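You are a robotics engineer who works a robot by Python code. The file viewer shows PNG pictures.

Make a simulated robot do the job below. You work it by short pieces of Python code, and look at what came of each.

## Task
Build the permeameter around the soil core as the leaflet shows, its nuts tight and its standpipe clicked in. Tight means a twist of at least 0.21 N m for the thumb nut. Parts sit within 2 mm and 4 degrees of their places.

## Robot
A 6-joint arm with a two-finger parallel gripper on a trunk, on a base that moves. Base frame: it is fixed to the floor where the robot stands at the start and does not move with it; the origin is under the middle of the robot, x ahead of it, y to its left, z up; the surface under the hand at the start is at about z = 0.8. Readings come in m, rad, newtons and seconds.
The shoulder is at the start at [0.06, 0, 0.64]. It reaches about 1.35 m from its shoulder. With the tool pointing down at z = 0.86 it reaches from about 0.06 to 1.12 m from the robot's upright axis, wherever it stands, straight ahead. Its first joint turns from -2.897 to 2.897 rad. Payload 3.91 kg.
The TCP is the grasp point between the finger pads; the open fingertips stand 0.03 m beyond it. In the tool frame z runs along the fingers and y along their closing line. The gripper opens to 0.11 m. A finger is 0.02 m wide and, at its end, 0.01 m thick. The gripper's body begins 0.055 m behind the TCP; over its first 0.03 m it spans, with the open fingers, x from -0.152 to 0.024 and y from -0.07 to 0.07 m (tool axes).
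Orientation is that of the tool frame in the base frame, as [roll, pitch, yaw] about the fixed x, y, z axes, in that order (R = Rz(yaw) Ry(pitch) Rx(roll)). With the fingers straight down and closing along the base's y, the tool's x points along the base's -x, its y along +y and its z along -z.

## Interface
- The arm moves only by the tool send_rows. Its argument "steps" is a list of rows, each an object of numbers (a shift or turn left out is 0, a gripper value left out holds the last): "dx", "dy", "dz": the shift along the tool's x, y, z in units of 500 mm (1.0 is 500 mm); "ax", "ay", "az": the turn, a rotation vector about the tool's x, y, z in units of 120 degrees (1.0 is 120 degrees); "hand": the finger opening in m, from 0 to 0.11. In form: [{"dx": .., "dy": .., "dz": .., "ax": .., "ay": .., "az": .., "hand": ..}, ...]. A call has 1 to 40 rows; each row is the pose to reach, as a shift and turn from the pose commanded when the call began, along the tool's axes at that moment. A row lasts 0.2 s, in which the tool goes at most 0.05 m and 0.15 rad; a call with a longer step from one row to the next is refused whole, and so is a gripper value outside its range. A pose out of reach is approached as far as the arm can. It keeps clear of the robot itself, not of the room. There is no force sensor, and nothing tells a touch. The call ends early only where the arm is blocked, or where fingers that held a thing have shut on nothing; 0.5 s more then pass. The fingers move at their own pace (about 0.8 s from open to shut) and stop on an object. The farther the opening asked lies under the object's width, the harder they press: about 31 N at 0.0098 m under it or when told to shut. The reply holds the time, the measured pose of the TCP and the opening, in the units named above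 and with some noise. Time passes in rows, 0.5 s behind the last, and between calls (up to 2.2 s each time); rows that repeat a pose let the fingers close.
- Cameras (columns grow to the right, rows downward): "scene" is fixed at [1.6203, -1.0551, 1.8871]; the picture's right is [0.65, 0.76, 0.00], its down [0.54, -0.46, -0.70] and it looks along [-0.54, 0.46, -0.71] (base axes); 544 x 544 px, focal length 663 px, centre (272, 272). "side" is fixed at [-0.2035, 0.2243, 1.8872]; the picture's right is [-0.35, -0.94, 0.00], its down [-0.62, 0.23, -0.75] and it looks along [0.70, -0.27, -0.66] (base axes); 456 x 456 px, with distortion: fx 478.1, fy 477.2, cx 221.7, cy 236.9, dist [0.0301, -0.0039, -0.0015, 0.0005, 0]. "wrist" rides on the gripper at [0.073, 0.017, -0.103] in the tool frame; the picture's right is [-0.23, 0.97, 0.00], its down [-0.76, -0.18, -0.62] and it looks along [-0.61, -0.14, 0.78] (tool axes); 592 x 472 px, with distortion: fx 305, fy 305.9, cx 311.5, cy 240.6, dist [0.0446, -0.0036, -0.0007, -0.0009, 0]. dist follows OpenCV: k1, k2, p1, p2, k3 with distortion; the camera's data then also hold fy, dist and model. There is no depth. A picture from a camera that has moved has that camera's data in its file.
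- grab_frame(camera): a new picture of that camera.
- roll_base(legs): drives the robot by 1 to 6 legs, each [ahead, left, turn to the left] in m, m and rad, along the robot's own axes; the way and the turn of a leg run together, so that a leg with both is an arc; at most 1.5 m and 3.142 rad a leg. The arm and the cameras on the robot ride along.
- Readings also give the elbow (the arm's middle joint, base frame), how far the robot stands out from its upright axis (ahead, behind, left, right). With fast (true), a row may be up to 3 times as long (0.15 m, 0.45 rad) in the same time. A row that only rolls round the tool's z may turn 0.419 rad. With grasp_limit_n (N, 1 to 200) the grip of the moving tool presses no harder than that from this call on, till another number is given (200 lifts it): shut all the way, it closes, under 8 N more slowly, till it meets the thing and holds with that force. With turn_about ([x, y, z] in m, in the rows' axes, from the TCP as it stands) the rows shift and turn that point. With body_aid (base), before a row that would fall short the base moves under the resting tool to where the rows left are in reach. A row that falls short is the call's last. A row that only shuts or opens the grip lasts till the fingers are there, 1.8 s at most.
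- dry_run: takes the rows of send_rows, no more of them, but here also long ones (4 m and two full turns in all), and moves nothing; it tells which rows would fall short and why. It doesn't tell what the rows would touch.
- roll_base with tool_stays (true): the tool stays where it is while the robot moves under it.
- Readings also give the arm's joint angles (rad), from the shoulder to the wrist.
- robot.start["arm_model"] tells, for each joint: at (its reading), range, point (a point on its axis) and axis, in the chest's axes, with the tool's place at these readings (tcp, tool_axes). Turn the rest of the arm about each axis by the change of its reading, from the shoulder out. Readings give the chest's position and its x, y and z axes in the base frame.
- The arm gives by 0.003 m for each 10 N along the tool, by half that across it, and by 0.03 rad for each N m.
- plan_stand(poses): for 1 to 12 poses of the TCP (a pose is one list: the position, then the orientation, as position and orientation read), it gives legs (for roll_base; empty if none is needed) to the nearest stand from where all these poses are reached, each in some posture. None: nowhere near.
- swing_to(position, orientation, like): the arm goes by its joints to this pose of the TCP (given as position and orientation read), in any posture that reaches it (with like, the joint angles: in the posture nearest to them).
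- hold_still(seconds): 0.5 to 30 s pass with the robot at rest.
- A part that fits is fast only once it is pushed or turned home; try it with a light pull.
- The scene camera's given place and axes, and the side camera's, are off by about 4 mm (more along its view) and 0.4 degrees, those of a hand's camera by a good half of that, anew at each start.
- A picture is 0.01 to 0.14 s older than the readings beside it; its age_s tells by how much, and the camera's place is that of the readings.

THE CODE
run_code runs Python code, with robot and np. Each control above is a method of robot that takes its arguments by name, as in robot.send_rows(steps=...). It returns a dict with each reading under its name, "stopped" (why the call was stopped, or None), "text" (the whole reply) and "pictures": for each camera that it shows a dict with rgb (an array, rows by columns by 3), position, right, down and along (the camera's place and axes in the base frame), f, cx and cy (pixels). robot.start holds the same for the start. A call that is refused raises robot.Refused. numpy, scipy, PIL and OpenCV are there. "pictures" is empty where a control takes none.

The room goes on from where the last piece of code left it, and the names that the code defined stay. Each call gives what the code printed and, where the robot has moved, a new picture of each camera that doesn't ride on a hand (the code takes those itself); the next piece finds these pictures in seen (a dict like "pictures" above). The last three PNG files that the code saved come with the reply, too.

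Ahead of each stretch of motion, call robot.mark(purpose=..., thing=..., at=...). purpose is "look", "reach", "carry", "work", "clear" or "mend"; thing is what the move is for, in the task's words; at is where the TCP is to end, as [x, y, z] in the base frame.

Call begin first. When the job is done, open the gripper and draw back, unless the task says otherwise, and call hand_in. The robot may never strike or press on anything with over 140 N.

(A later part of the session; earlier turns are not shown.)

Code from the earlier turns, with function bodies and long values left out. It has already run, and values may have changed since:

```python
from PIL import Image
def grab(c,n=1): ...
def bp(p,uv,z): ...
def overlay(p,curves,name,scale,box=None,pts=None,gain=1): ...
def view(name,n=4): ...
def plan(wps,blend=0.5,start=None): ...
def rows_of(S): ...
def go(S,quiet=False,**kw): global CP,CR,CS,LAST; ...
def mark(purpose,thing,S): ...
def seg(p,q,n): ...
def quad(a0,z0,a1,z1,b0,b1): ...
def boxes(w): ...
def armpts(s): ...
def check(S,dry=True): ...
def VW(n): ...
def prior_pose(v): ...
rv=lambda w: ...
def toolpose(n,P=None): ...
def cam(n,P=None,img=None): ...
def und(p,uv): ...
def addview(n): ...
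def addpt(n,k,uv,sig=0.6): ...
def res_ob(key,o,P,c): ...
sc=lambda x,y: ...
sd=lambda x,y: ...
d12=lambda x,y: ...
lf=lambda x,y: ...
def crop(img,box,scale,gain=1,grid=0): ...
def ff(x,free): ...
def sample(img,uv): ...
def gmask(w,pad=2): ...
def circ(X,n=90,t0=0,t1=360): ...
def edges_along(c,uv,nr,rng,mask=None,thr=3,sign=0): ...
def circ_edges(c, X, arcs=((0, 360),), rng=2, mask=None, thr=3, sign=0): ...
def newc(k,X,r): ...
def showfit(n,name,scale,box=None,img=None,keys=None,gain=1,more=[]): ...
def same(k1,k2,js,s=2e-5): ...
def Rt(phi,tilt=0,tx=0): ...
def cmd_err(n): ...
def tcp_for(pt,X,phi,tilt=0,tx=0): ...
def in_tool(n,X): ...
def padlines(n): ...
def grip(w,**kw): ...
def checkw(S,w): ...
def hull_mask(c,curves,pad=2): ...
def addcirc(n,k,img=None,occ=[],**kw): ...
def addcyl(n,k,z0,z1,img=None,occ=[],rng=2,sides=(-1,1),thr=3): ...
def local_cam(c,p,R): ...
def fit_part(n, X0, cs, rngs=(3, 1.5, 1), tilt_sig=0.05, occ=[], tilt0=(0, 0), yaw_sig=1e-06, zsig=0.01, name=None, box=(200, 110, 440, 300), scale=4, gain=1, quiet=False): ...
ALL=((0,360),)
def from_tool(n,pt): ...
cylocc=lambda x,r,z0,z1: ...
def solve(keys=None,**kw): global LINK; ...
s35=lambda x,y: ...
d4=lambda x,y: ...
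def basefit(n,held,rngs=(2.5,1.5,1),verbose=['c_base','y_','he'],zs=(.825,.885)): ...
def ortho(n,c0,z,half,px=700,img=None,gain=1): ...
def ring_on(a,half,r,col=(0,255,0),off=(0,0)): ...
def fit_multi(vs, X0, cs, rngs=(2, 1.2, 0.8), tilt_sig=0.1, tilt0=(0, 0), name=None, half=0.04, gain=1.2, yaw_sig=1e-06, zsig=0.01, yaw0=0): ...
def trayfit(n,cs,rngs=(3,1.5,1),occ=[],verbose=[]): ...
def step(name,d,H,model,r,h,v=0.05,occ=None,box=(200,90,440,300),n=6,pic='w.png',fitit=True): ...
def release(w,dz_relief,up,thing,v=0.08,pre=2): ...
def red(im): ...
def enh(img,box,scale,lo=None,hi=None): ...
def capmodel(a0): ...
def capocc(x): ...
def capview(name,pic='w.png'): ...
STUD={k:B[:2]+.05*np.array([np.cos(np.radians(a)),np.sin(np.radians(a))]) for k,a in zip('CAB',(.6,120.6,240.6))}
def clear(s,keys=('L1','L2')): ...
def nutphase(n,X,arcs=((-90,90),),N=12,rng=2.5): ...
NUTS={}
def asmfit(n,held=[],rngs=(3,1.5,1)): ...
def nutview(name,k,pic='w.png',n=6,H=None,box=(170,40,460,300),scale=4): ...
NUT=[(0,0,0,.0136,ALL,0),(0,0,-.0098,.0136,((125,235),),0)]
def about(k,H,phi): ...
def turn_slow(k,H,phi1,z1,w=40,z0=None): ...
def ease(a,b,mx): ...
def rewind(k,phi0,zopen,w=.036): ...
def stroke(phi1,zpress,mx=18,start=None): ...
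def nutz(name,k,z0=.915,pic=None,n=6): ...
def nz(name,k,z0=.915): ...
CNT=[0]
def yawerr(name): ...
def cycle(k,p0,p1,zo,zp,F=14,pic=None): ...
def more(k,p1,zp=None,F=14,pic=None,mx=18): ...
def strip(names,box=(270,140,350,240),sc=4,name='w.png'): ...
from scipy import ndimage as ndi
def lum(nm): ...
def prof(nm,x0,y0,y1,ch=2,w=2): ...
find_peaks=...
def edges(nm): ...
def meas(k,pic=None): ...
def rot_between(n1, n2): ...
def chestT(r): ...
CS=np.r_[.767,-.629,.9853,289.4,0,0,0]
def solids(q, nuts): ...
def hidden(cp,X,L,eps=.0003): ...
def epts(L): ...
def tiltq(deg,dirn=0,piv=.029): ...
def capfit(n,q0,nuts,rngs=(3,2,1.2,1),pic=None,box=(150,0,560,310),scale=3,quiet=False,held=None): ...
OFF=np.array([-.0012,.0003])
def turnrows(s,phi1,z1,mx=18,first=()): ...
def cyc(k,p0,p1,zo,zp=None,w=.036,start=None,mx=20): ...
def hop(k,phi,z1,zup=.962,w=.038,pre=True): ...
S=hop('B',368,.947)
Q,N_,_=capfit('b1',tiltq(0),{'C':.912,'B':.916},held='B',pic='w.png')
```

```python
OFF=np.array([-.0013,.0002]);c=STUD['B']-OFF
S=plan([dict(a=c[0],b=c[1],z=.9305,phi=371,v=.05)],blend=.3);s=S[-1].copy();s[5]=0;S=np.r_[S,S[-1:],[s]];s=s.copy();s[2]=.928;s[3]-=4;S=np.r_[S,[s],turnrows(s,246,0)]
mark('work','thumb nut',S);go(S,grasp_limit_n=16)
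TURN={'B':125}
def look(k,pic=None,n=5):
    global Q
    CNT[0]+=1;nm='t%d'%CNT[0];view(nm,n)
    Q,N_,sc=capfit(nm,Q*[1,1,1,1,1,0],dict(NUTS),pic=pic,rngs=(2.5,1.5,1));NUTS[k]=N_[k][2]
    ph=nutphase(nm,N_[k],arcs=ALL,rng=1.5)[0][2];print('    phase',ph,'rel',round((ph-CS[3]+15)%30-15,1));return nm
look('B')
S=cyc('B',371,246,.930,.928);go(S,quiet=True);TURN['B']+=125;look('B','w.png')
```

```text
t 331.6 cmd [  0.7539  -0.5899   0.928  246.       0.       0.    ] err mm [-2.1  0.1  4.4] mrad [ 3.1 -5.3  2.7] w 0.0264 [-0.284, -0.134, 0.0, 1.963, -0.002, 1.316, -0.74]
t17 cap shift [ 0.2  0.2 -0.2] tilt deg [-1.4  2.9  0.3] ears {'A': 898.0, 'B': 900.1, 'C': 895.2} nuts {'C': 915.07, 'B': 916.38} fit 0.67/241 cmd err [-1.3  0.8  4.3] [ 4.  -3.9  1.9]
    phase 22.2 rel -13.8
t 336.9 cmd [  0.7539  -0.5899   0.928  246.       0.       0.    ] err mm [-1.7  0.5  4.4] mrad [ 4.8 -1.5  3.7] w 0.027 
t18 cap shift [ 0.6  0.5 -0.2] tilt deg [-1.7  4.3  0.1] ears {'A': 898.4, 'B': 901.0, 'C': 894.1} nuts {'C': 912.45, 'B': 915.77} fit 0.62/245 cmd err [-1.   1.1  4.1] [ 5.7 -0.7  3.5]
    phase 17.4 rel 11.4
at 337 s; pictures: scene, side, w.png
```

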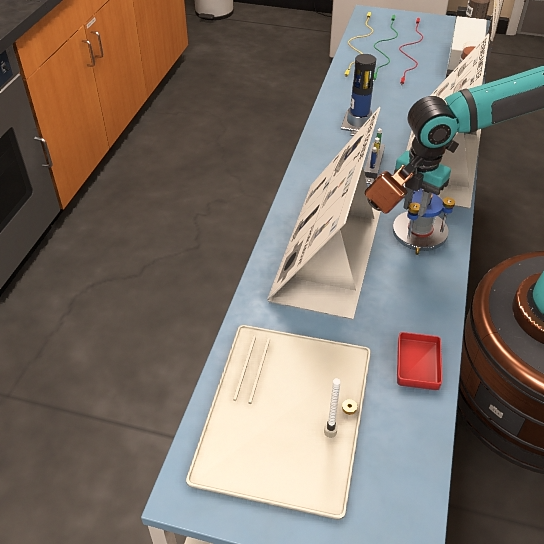

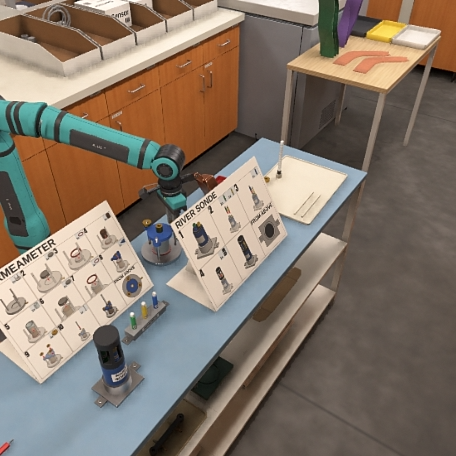

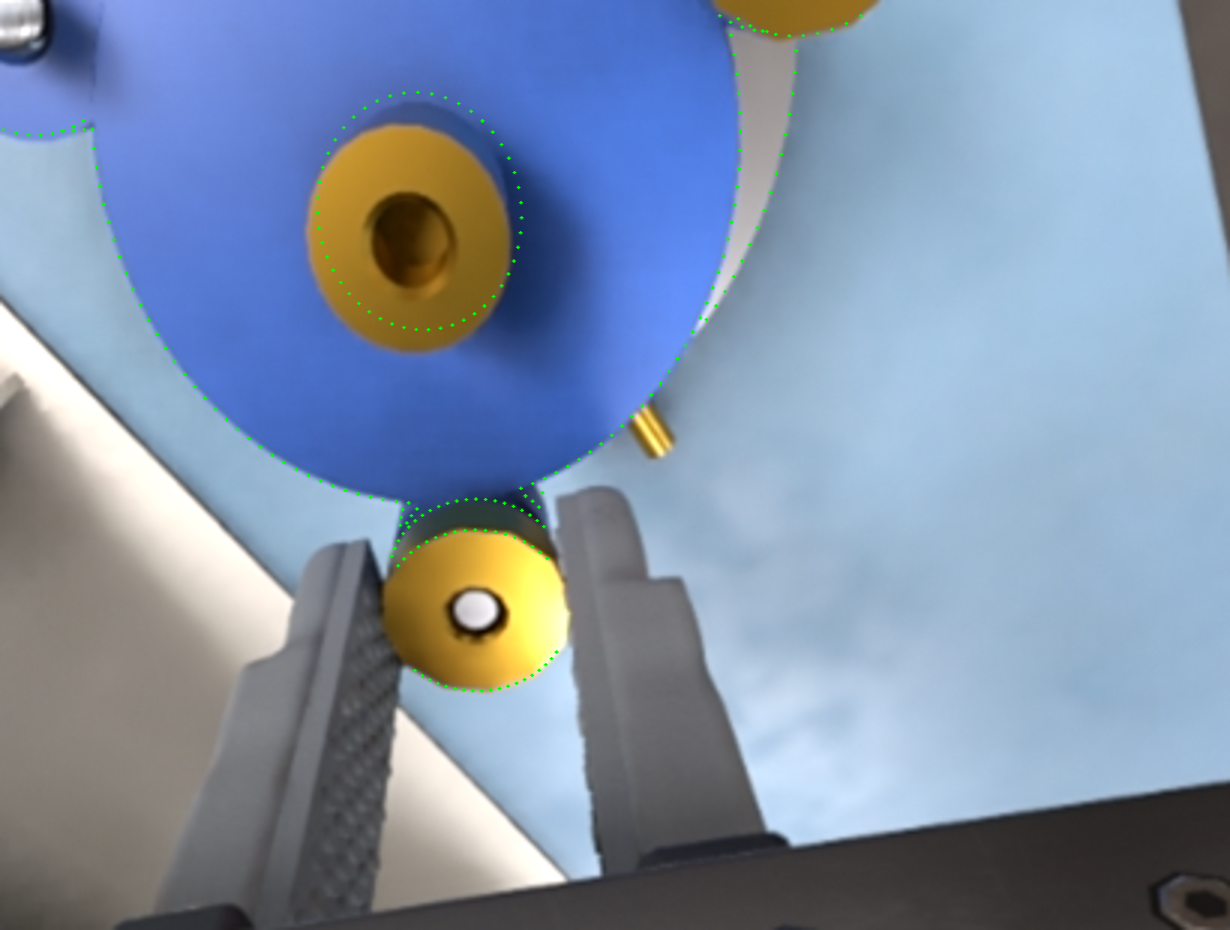

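```python
def capbest(nm,q0,nuts,pic=None,**kw):
    best=None
    for d in ((0,0),(1.5,0),(-1.5,0),(0,1.5),(0,-1.5)):
        q=q0.copy();q[3:5]+=np.radians(d);q[5]=0
        r=capfit(nm,q,nuts,quiet=True,rngs=(4,2.5,1.5,1),**kw)
        if best is None or r[2]>best[0]:best=(r[2],q)
        if r[2]>.8:break
    return capfit(nm,best[1],nuts,pic=pic,rngs=(4,2.5,1.5,1),**kw)
for nm in('t17','t18'):Q,N_,_=capbest(nm,tiltq(0),{'C':.912,'B':.9155},pic='w.png')
def look(k,pic=None,n=5):
    global Q
    CNT[0]+=1;nm='t%d'%CNT[0];view(nm,n)
    Q,N_,sc=capbest(nm,tiltq(0),dict(NUTS),pic=pic);NUTS[k]=N_[k][2]
    ph=nutphase(nm,N_[k],arcs=ALL,rng=1.5)[0][2];print('    phase',ph,'rel',round((ph-CS[3]+15)%30-15,1));return nm
```

```text
t17 cap shift [-0.3 -0.1  0.2] tilt deg [ 0.1  0.2 -0.3] ears {'A': 898.4, 'B': 898.3, 'C': 898.1} nuts {'C': 912.63, 'B': 916.31} fit 0.85/244 cmd err [-1.2  0.8  4.3] [ 4.3 -3.8  2.5]
t18 cap shift [-0.4 -0.   0.1] tilt deg [ 0.1  0.1 -0.3] ears {'A': 898.2, 'B': 898.0, 'C': 898.0} nuts {'C': 912.57, 'B': 915.74} fit 0.86/248 cmd err [-1.   1.1  4.1] [ 5.7 -0.7  3.8]
at 337 s; pictures: w.png
```

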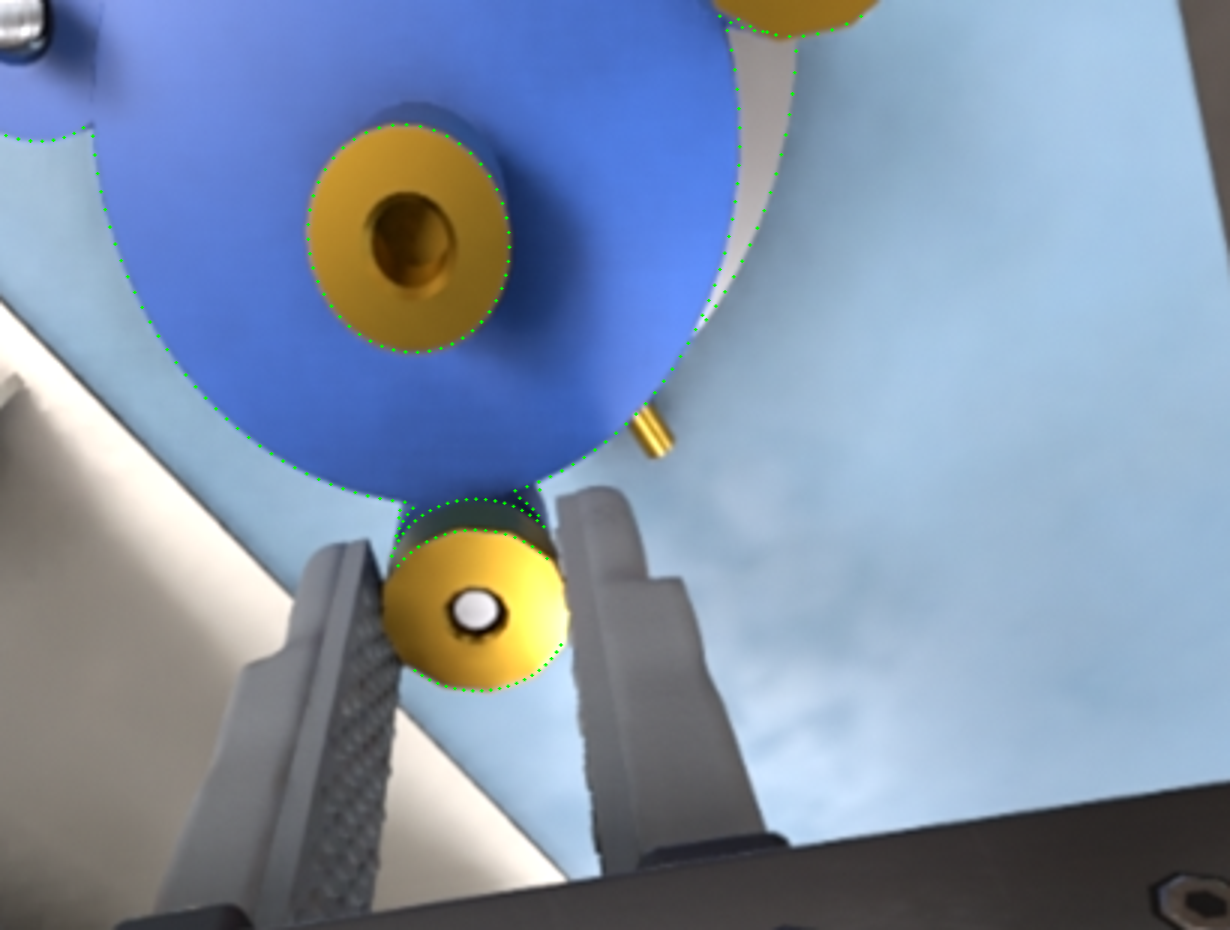

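```python
def rundown(k,p0,p1,n,zstop):
    for i in range(n):
        zo=max(.9268,NUTS[k]+.0135);S=cyc(k,p0,p1,zo,zo-.001);mark('work','thumb nut',S);go(S,quiet=True);TURN[k]+=p0-p1
        nm=look(k,'w.png');print('    turned',TURN[k])
        if NUTS[k]<zstop or np.degrees(np.linalg.norm(Q[3:5]))>.7:break
rundown('B',371,246,4,.9128)
```

```text
t 342.3 cmd [  0.7539  -0.5899   0.9283 246.       0.       0.    ] err mm [-0.2 -0.2  2.2] mrad [2.4 2.9 2.7] w 0.0269 
t19 cap shift [-0.2 -0.1  0.3] tilt deg [ 0.1  0.2 -0.2] ears {'A': 898.4, 'B': 898.3, 'C': 898.1} nuts {'C': 912.78, 'B': 915.45} fit 0.86/240 cmd err [-0.8  0.9  2.5] [2.4 1.4 2.8]
    phase 13.0 rel 7.0
    turned 375
t 348.0 cmd [  0.7539  -0.5899   0.928  246.       0.       0.    ] err mm [-0.3 -0.3  2.5] mrad [2.4 2.9 4.7] w 0.0255 
t20 cap shift [-0.2 -0.   0.2] tilt deg [ 0.1  0.2 -0.1] ears {'A': 898.4, 'B': 898.2, 'C': 898.0} nuts {'C': 912.61, 'B': 914.99} fit 0.87/235 cmd err [-0.8  0.8  2.9] [2.1 1.7 4.7]
    phase 12.6 rel 6.6
    turned 500
t 353.6 cmd [  0.7539  -0.5899   0.9275 246.       0.       0.    ] err mm [-0.4 -0.1  2.5] mrad [ 3.9 -3.5 -0.3] w 0.0266 
t21 cap shift [-0.3 -0.   0.1] tilt deg [ 0.1  0.1 -0.2] ears {'A': 898.2, 'B': 898.0, 'C': 898.0} nuts {'C': 912.37, 'B': 914.4} fit 0.85/241 cmd err [-1.1  0.9  2.6] [ 5.9 -4.5 -0.1]
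    phase 6.6 rel 0.6
    turned 625
t 359.1 cmd [  0.7539  -0.5899   0.9269 246.       0.       0.    ] err mm [-1.8  0.2  2.5] mrad [ 6.1 -3.4 -2.3] w 0.027 
t22 cap shift [-0.3 -0.   0.2] tilt deg [ 0.2  0.1 -0.3] ears {'A': 898.4, 'B': 898.1, 'C': 898.1} nuts {'C': 912.34, 'B': 914.06} fit 0.86/238 cmd err [-1.2  0.6  2.3] [ 5.9 -4.7 -3. ]
    phase 1.8 rel -4.2
    turned 750
at 359 s; pictures: scene, side, w.png
```

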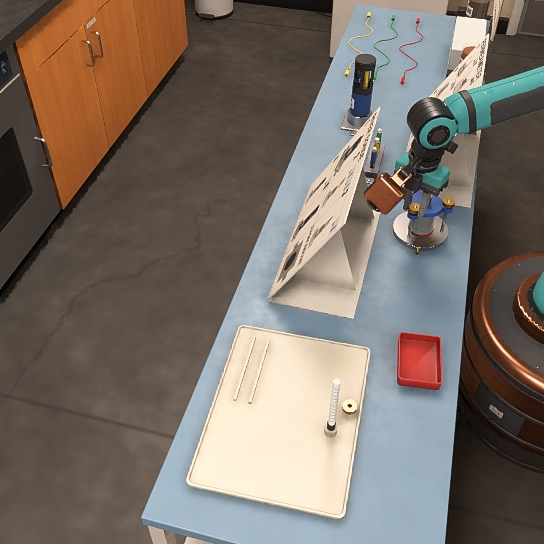

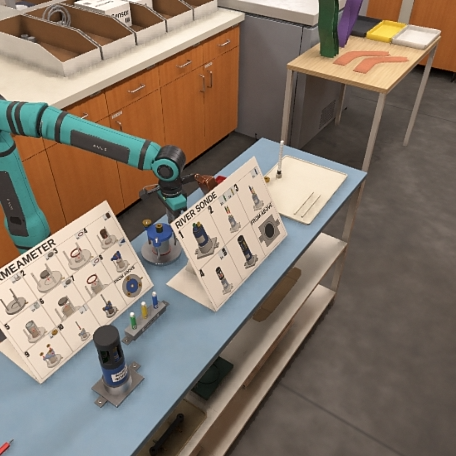

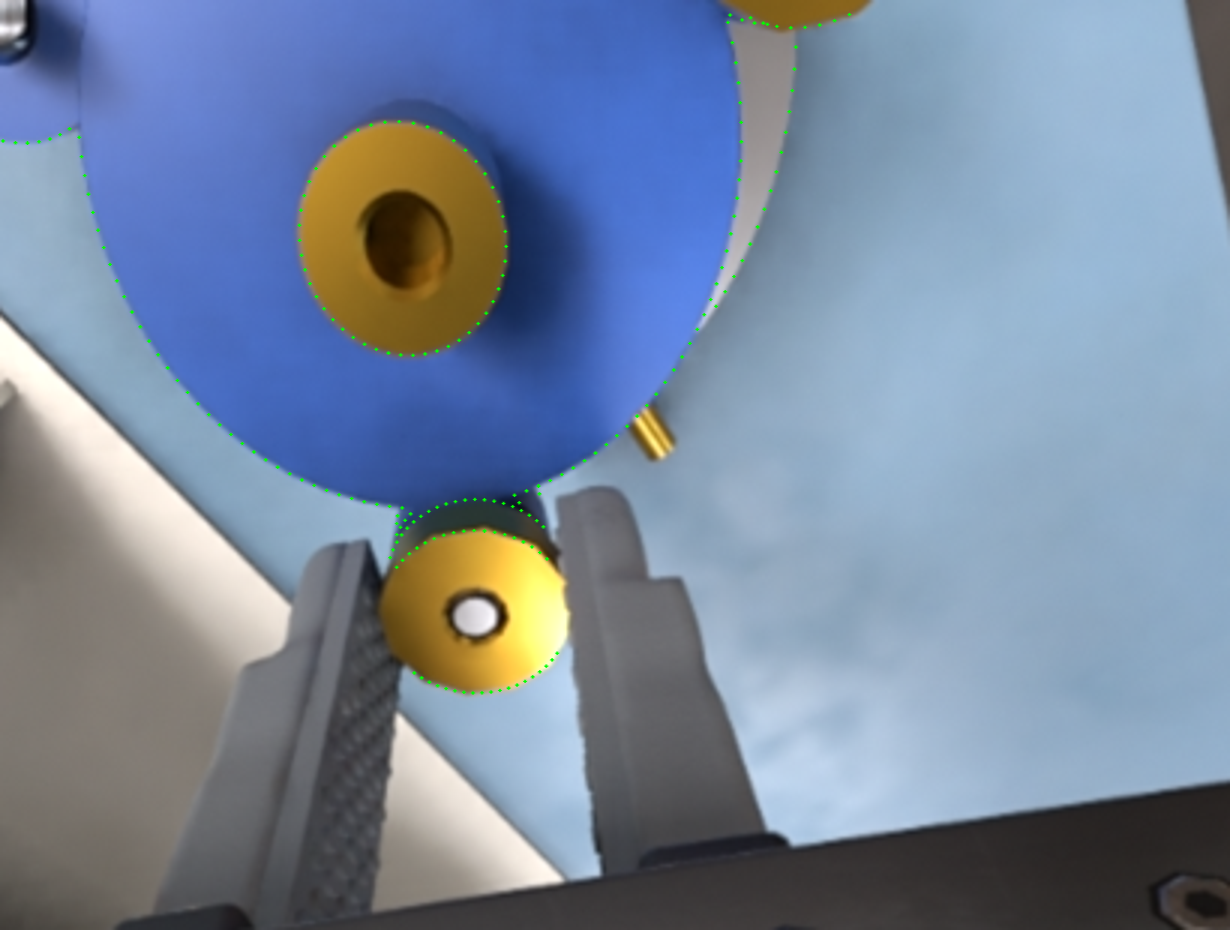

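```python
rundown('B',371,246,4,.9124)
```

```text
t 364.5 cmd [  0.7539  -0.5899   0.9266 246.       0.       0.    ] err mm [-1.6  0.6  3.1] mrad [-2.1  0.3  1.7] w 0.0269 
t23 cap shift [-0.3 -0.   0.2] tilt deg [ 0.1  0.1 -0.2] ears {'A': 898.4, 'B': 898.2, 'C': 898.1} nuts {'C': 912.64, 'B': 913.66} fit 0.85/254 cmd err [-0.9  0.9  3. ] [ 0.4 -0.3  2.2]
    phase 28.2 rel -7.8
    turned 875
t 370.3 cmd [  0.7539  -0.5899   0.9262 246.       0.       0.    ] err mm [-1.8  0.1  2.9] mrad [ 2.1 -2.7  1.7] w 0.0252 
t24 cap shift [-0.2 -0.1  0.2] tilt deg [ 0.1  0.1 -0.3] ears {'A': 898.4, 'B': 898.2, 'C': 898.1} nuts {'C': 912.62, 'B': 913.25} fit 0.86/243 cmd err [-1.2  0.5  2.8] [ 3.2 -3.4  1.9]
    phase 28.1 rel -7.9
    turned 1000
t 375.7 cmd [  0.7539  -0.5899   0.9258 246.       0.       0.    ] err mm [-1.7  0.4  3.1] mrad [-0.7  0.9  0.7] w 0.0264 
t25 cap shift [-0.2 -0.1  0.3] tilt deg [ 0.2  0.1 -0.3] ears {'A': 898.5, 'B': 898.2, 'C': 898.2} nuts {'C': 913.08, 'B': 912.88} fit 0.86/251 cmd err [-1.   0.7  3. ] [-0.1  0.9  0.9]
    phase 21.8 rel -14.2
    turned 1125
t 381.1 cmd [  0.7539  -0.5899   0.9258 246.       0.       0.    ] err mm [-1.6  0.6  3.2] mrad [-0.2 -0.5  2.7] w 0.027 
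t26 cap shift [-0.2 -0.1  0.2] tilt deg [ 0.2  0.1 -0.2] ears {'A': 898.4, 'B': 898.2, 'C': 898.1} nuts {'C': 912.67, 'B': 912.38} fit 0.87/254 cmd err [-0.9  0.9  3.1] [1.1 0.  1.6]
    phase 16.0 rel 10.0
    turned 1250
at 381 s; pictures: scene, side, w.png
```

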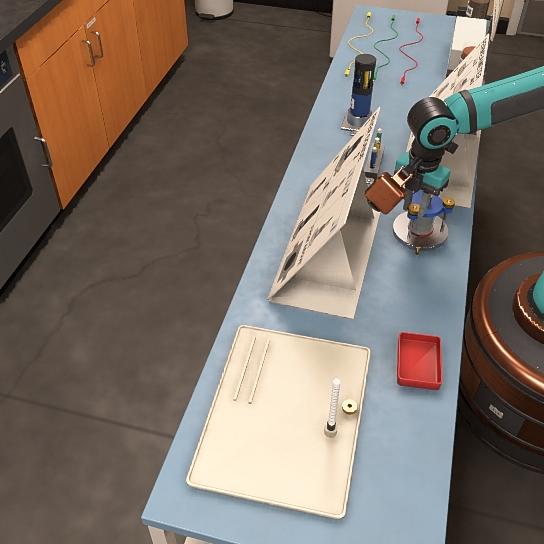

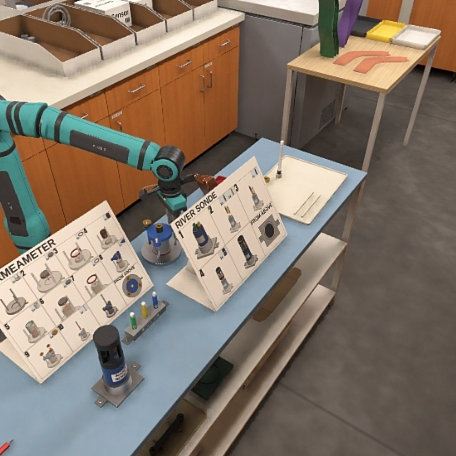

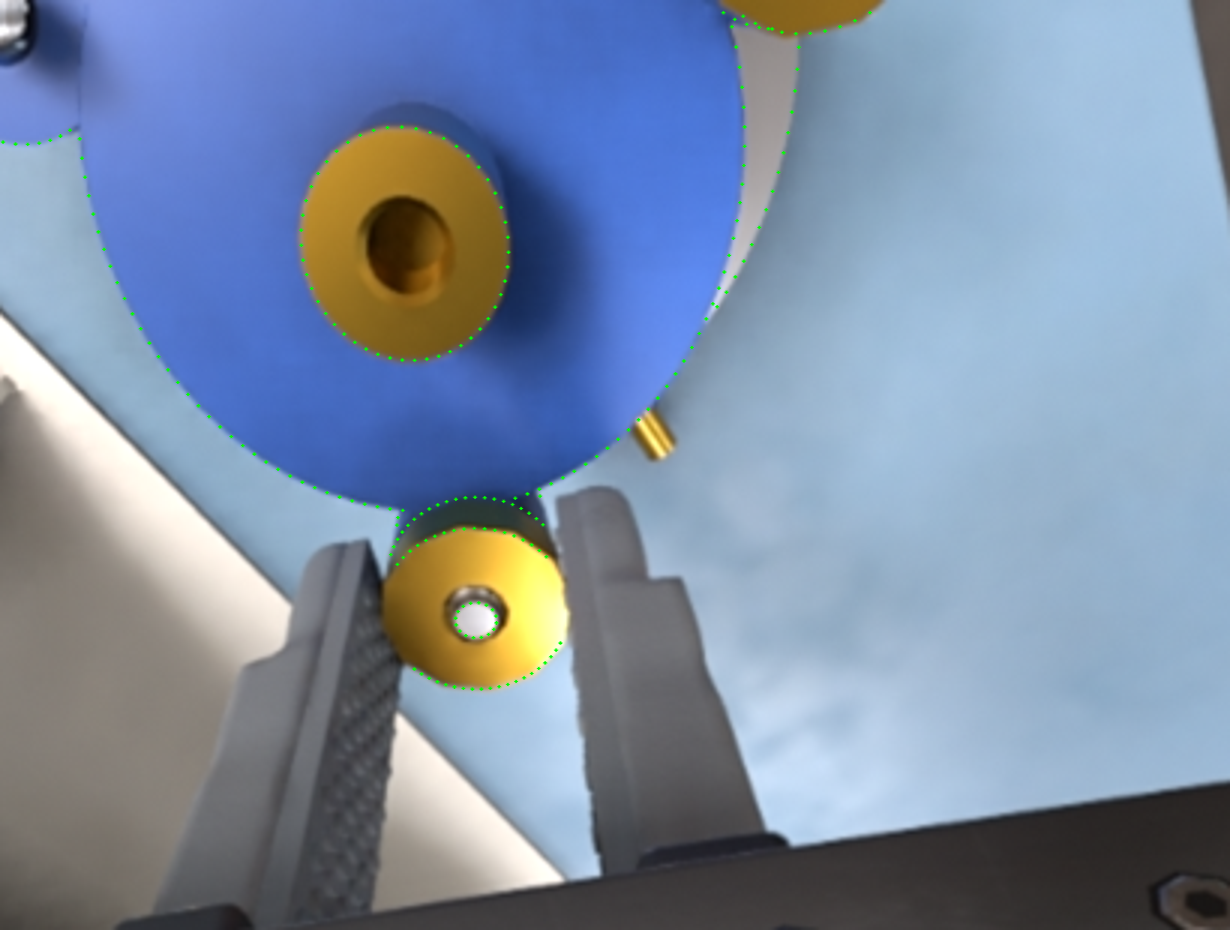

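```python
x3=fit_part('n1c',np.r_[.6953,-1.0907,.822],NUT[:1],tilt_sig=.002,zsig=3e-4,rngs=(4,2,1.2));print(nutphase('n1c',x3,arcs=ALL,rng=1.5))
c=cam('n1c')
cs=[circ([*x3[:3],.0137])]+[circ([.670,-1.1465,z,r]) for z,r in((.8083,.011),(.82,.011),(.84,.0075),(.9,.007),(.968,.007))]+[np.array([[a,b,z] for b in np.linspace(-1.15,-1.0,10)]) for a,z in((.715,.8083),(.715,.815),(.72,.815))]
overlay(c,cs,'w.png',6,(130,110,300,320))
c=cam('n1a');overlay(c,cs,'w2.png',2,(0,0,592,300))
```

```text
part [  695.9  -1090.77   822.07] lean deg [-0.01  0.01  0.  ] sd [0.19 0.26 0.3 ] [0.11 0.11 0.  ] med px 0.22 n 41 in tool [ -62.83 -100.96  163.95]
[(12, np.float64(0.183), 25.0, np.float64(0.134))]
at 381 s; pictures: w.png, w2.png
```

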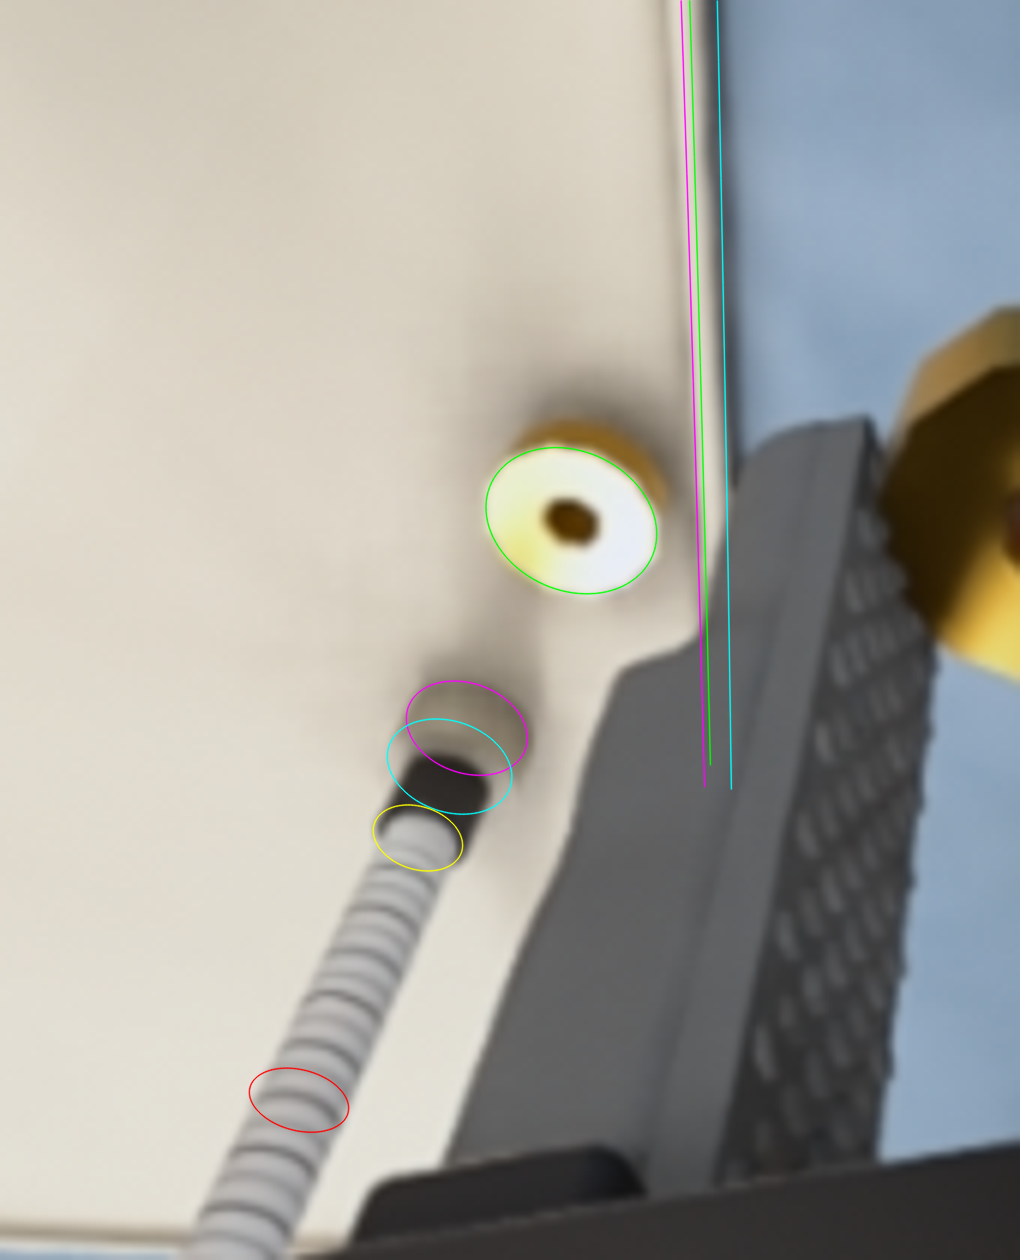

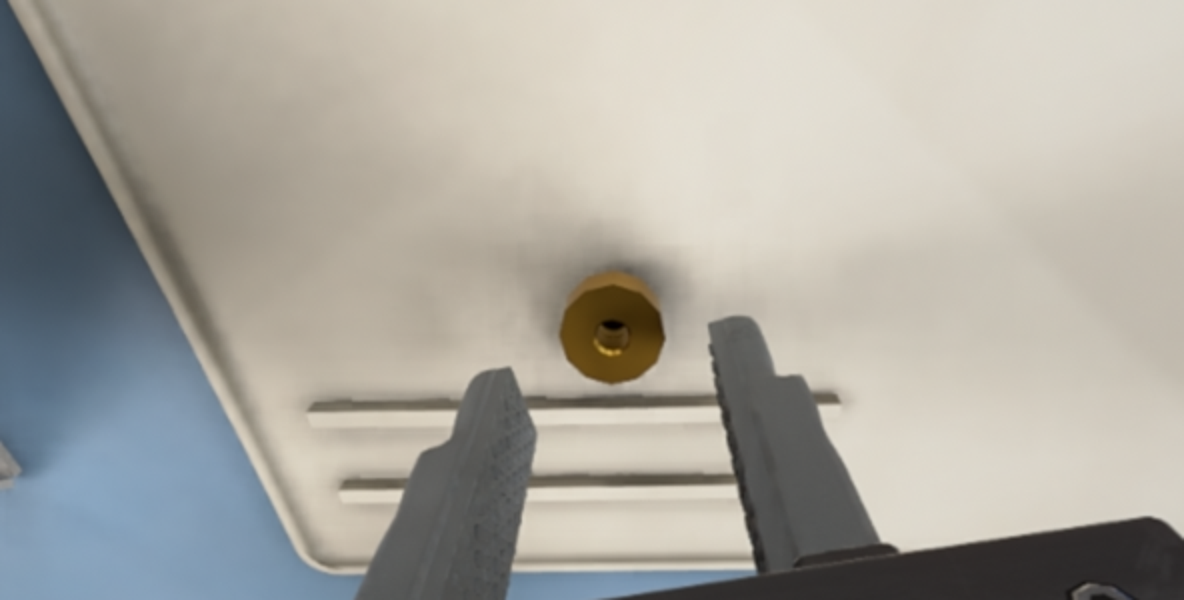

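```python
c=cam('n1a');im=lum('n1a').mean(2)
for y in (60,100,140,180):
    xs=np.arange(0,140,.1);pf=ndi.map_coordinates(im,[np.full_like(xs,y),xs],order=3);g=np.gradient(ndi.gaussian_filter1d(pf,5));pk,_=find_peaks(np.abs(g),height=.35,distance=12)
    print(y,[(round(float(xs[i]),1),int(g[i]*10)) for i in pk])
    for i in pk: print('     ',[np.round(bp(c,np.array([xs[i]+.5,y+.5]),z),4) for z in (.8083,.815)])
for x in (200,300,340):
    ys=np.arange(265,295,.1);pf=ndi.map_coordinates(im,[ys,np.full_like(ys,x)],order=3);g=np.gradient(ndi.gaussian_filter1d(pf,5));pk,_=find_peaks(np.abs(g),height=.35,distance=12)
    print(x,[(round(float(ys[i]),1),int(g[i]*10)) for i in pk])
    for i in pk: print('     ',[np.round(bp(c,np.array([x+.5,ys[i]+.5]),z),4) for z in (.8083,.815)])
overlay(c,[],'w.png',7,(60,170,220,300))
```

```text
60 [(35.7, 31), (44.9, -6), (46.7, -7), (51.4, 4), (54.2, 4)]
      [array([ 0.5797, -0.9353,  0.8083]), array([ 0.5808, -0.9405,  0.815 ])]
      [array([ 0.5798, -0.9393,  0.8083]), array([ 0.5809, -0.9443,  0.815 ])]
      [array([ 0.5799, -0.9401,  0.8083]), array([ 0.5809, -0.9451,  0.815 ])]
      [array([ 0.5799, -0.9422,  0.8083]), array([ 0.581 , -0.9471,  0.815 ])]
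      [array([ 0.58  , -0.9434,  0.8083]), array([ 0.581 , -0.9483,  0.815 ])]
100 [(57.0, 31), (66.1, -9), (73.3, 4)]
      [array([ 0.5632, -0.9357,  0.8083]), array([ 0.565 , -0.9409,  0.815 ])]
      [array([ 0.5633, -0.94  ,  0.8083]), array([ 0.5651, -0.945 ,  0.815 ])]
      [array([ 0.5634, -0.9434,  0.8083]), array([ 0.5652, -0.9483,  0.815 ])]
140 [(78.1, 25), (85.0, -10), (97.2, 7)]
      [array([ 0.5438, -0.9362,  0.8083]), array([ 0.5464, -0.9413,  0.815 ])]
      [array([ 0.5439, -0.9398,  0.8083]), array([ 0.5464, -0.9448,  0.815 ])]
      [array([ 0.544 , -0.9461,  0.8083]), array([ 0.5466, -0.9508,  0.815 ])]
180 [(99.2, 25), (103.0, -7), (105.7, -12), (114.0, 7), (116.4, 6)]
      [array([ 0.5206, -0.9369,  0.8083]), array([ 0.5242, -0.942 ,  0.815 ])]
      [array([ 0.5207, -0.939 ,  0.8083]), array([ 0.5242, -0.9441,  0.815 ])]
      [array([ 0.5207, -0.9406,  0.8083]), array([ 0.5242, -0.9455,  0.815 ])]
      [array([ 0.5208, -0.9453,  0.8083]), array([ 0.5243, -0.95  ,  0.815 ])]
      [array([ 0.5208, -0.9466,  0.8083]), array([ 0.5243, -0.9513,  0.815 ])]
200 []
300 [(278.2, -15), (281.1, 29), (285.1, -31)]
      [array([ 0.4408, -1.0513,  0.8083]), array([ 0.4477, -1.0516,  0.815 ])]
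      [array([ 0.4377, -1.0512,  0.8083]), array([ 0.4447, -1.0516,  0.815 ])]
      [array([ 0.4334, -1.0511,  0.8083]), array([ 0.4405, -1.0515,  0.815 ])]
340 [(276.1, -15), (277.5, -15), (280.9, 25), (284.6, -35), (293.4, -43)]
      [array([ 0.4433, -1.0812,  0.8083]), array([ 0.45  , -1.0803,  0.815 ])]
      [array([ 0.4418, -1.0813,  0.8083]), array([ 0.4486, -1.0804,  0.815 ])]
      [array([ 0.4382, -1.0815,  0.8083]), array([ 0.4452, -1.0806,  0.815 ])]
      [array([ 0.4342, -1.0817,  0.8083]), array([ 0.4413, -1.0808,  0.815 ])]
      [array([ 0.4243, -1.0823,  0.8083]), array([ 0.4318, -1.0814,  0.815 ])]
at 381 s; pictures: w.png
```

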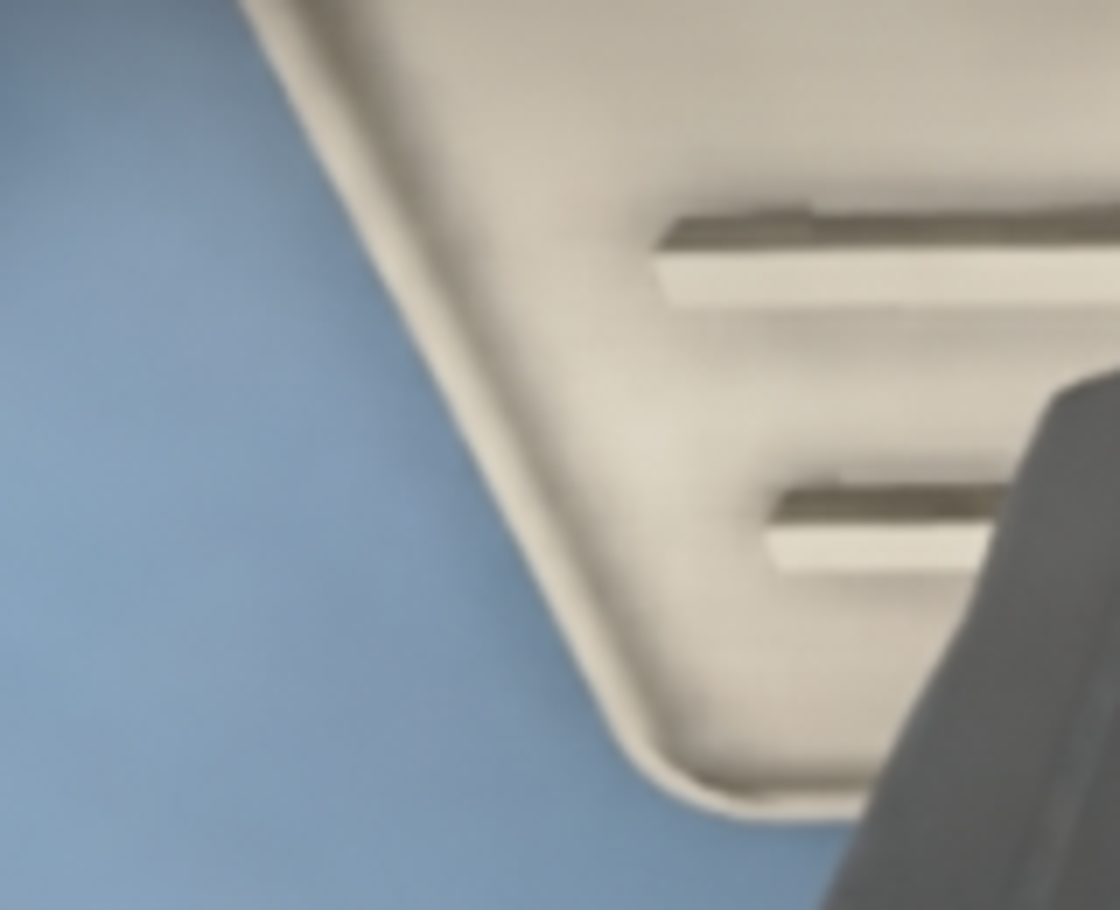

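```python
S=np.array([CS.copy()]);S[0,5]=.038
S=np.r_[S,plan([dict(z=.97,v=.1),dict(a=.78,b=-.75,z=.98,phi=305,w=42),dict(a=.76,b=-.97,phi=365,w=42),dict(a=.705,b=-1.075,z=.97,phi=392,w=42),dict(a=.6975,b=-1.0895,z=.90,v=.1)],blend=.5,start=S[-1])]
check(S);mark('reach','thumb nut',S);go(S)
view('n3a',6);addview('n3a')
x=fit_part('n3a',np.r_[.6957,-1.0907,.822],NUT[:1],tilt_sig=.002,zsig=3e-4,rngs=(5,3,2,1.2),name='w.png',box=(0,0,592,472),scale=2);print(nutphase('n3a',x,arcs=ALL,rng=1.5))
g=grab('scene',6);g2=grab('side',6)
Image.fromarray(np.hstack([overlay(cam('S',img=g),[],None,5,(270,290,430,450)),overlay(cam('D',img=g2),[],None,8,(225,100,325,200))])).save('w2.png')
```

```text
27 rows {'L2': (0.028, 'cop', 2), 'L1': (0.079, 'cam', 1), 'pipe': (0.022, 'body', 26)} maxL 1.004 j6 [-159.  -42.] every row is in reach
t 387.8 cmd [  0.6975  -1.0895   0.9    392.       0.       0.038 ] err mm [-1.2  0.9  0.9] mrad [4.2 3.8 0.7] w 0.0381 [-0.806, 0.494, 0.0, 1.215, -0.007, 1.428, -2.763]
part [  696.34 -1089.78   822.05] lean deg [ 0.   -0.01  0.  ] sd [0.13 0.08 0.28] [0.11 0.11 0.  ] med px 0.20 n 70 in tool [ 0.42 -1.36 79.11]
[(12, np.float64(0.18), 25.9, np.float64(0.188))]
at 388 s; pictures: scene, side, w.png, w2.png
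```

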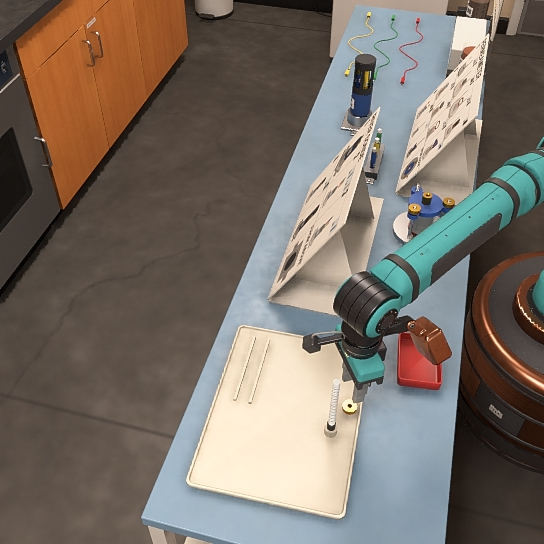

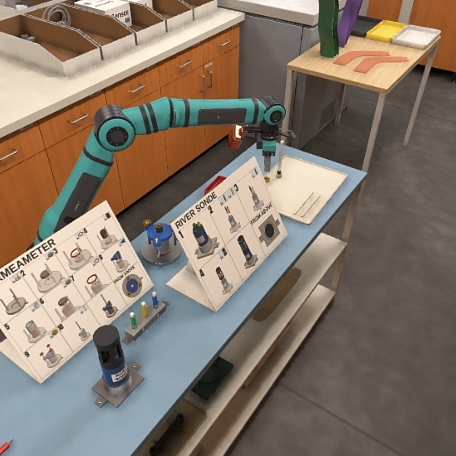

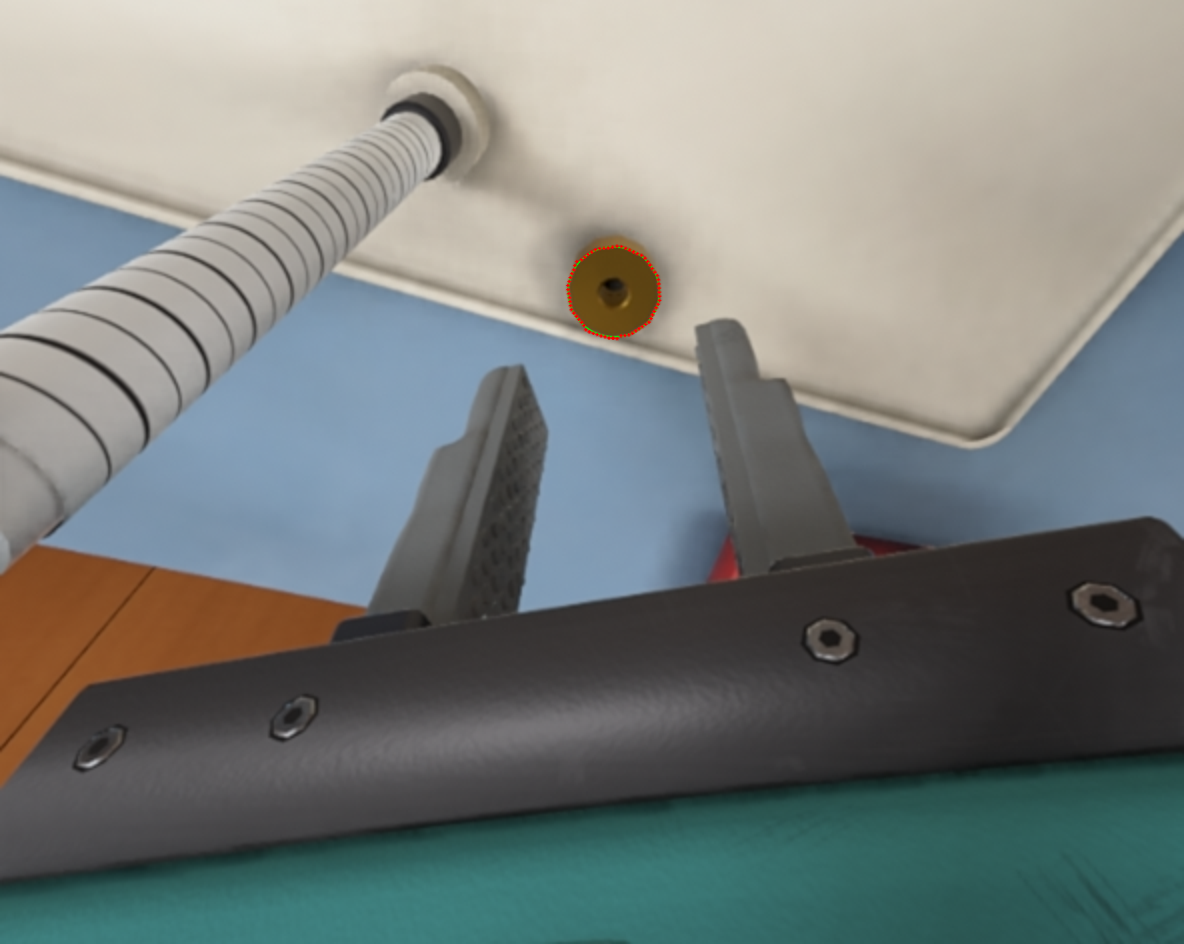

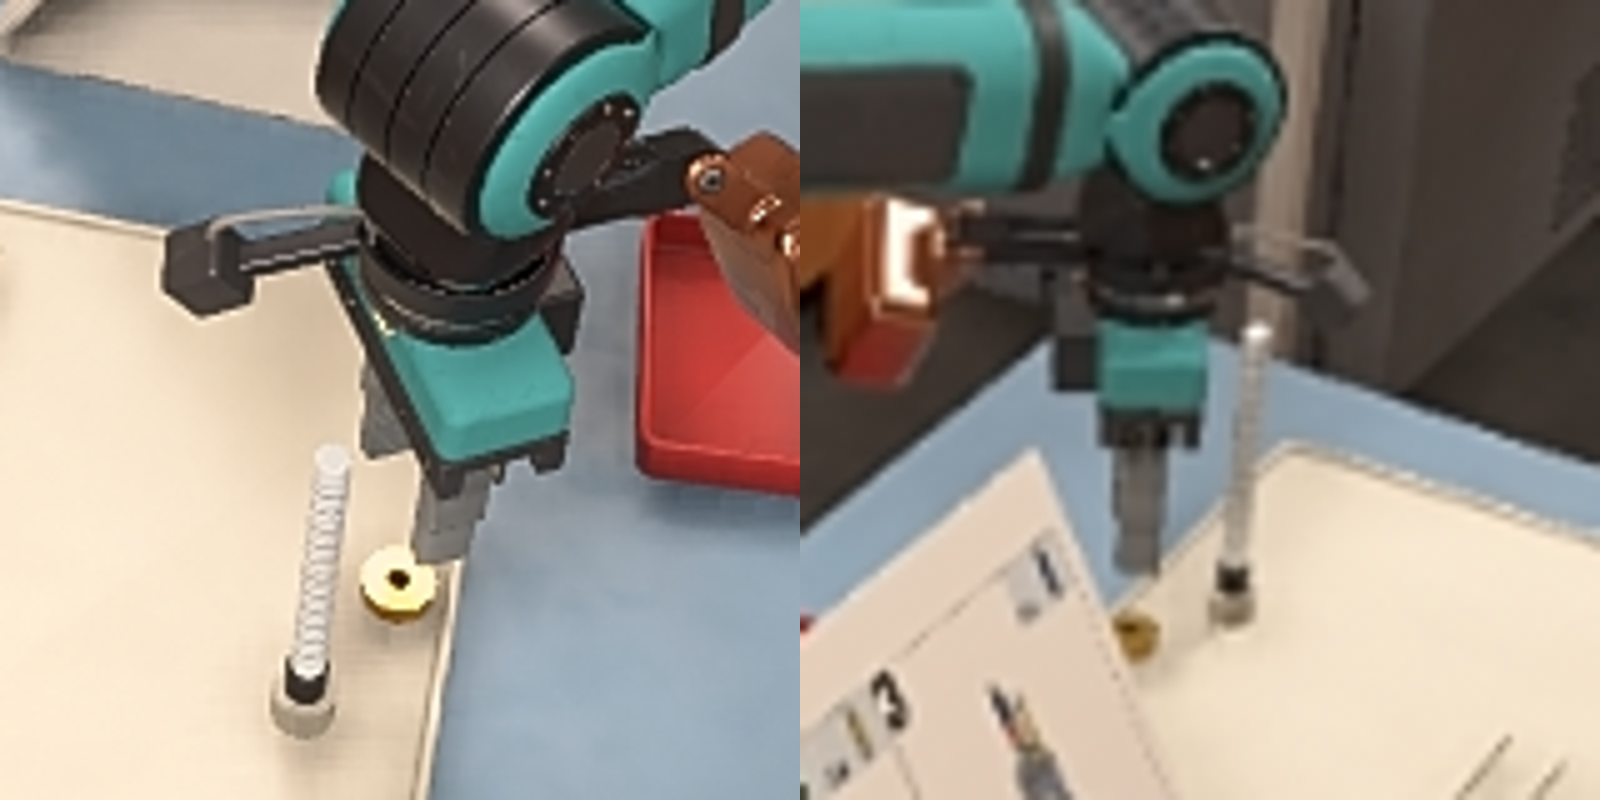

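```python
S=plan([dict(a=.6974,b=-1.0905,z=.8413,v=.07)],blend=.4);check(S);mark('reach','thumb nut',S);S=np.r_[S,S[-1:],S[-1:]];S[-1,5]=0
go(S,quiet=True,grasp_limit_n=18)
view('n3b',6);addview('n3b')
x=fit_part('n3b',from_tool('n3b',np.array([0,-.0002,.020])),NUT,tilt_sig=.01,zsig=6e-4,rngs=(2.5,2,1.2),name='w.png',box=(100,60,440,280))
```

```text
7 rows {'L2': (0.143, 'forearm', 5), 'L1': (0.237, 'forearm', 4), 'pipe': (0.008, 'neck', 5)} maxL 0.988 j6 [-158. -158.] every row is in reach
t 390.5 cmd [  0.6974  -1.0905   0.8413 392.       0.       0.    ] err mm [-1.7  1.5  1.9] mrad [ 5.6  3.5 -1.3] w 0.0255 
part [  695.06 -1088.62   822.57] lean deg [0.03 0.02 0.  ] sd [0.19 0.1  0.36] [0.48 0.4  0.  ] med px 0.20 n 71 in tool [-0.31 -0.1  20.4 ]
at 391 s; pictures: scene, side, w.png
```

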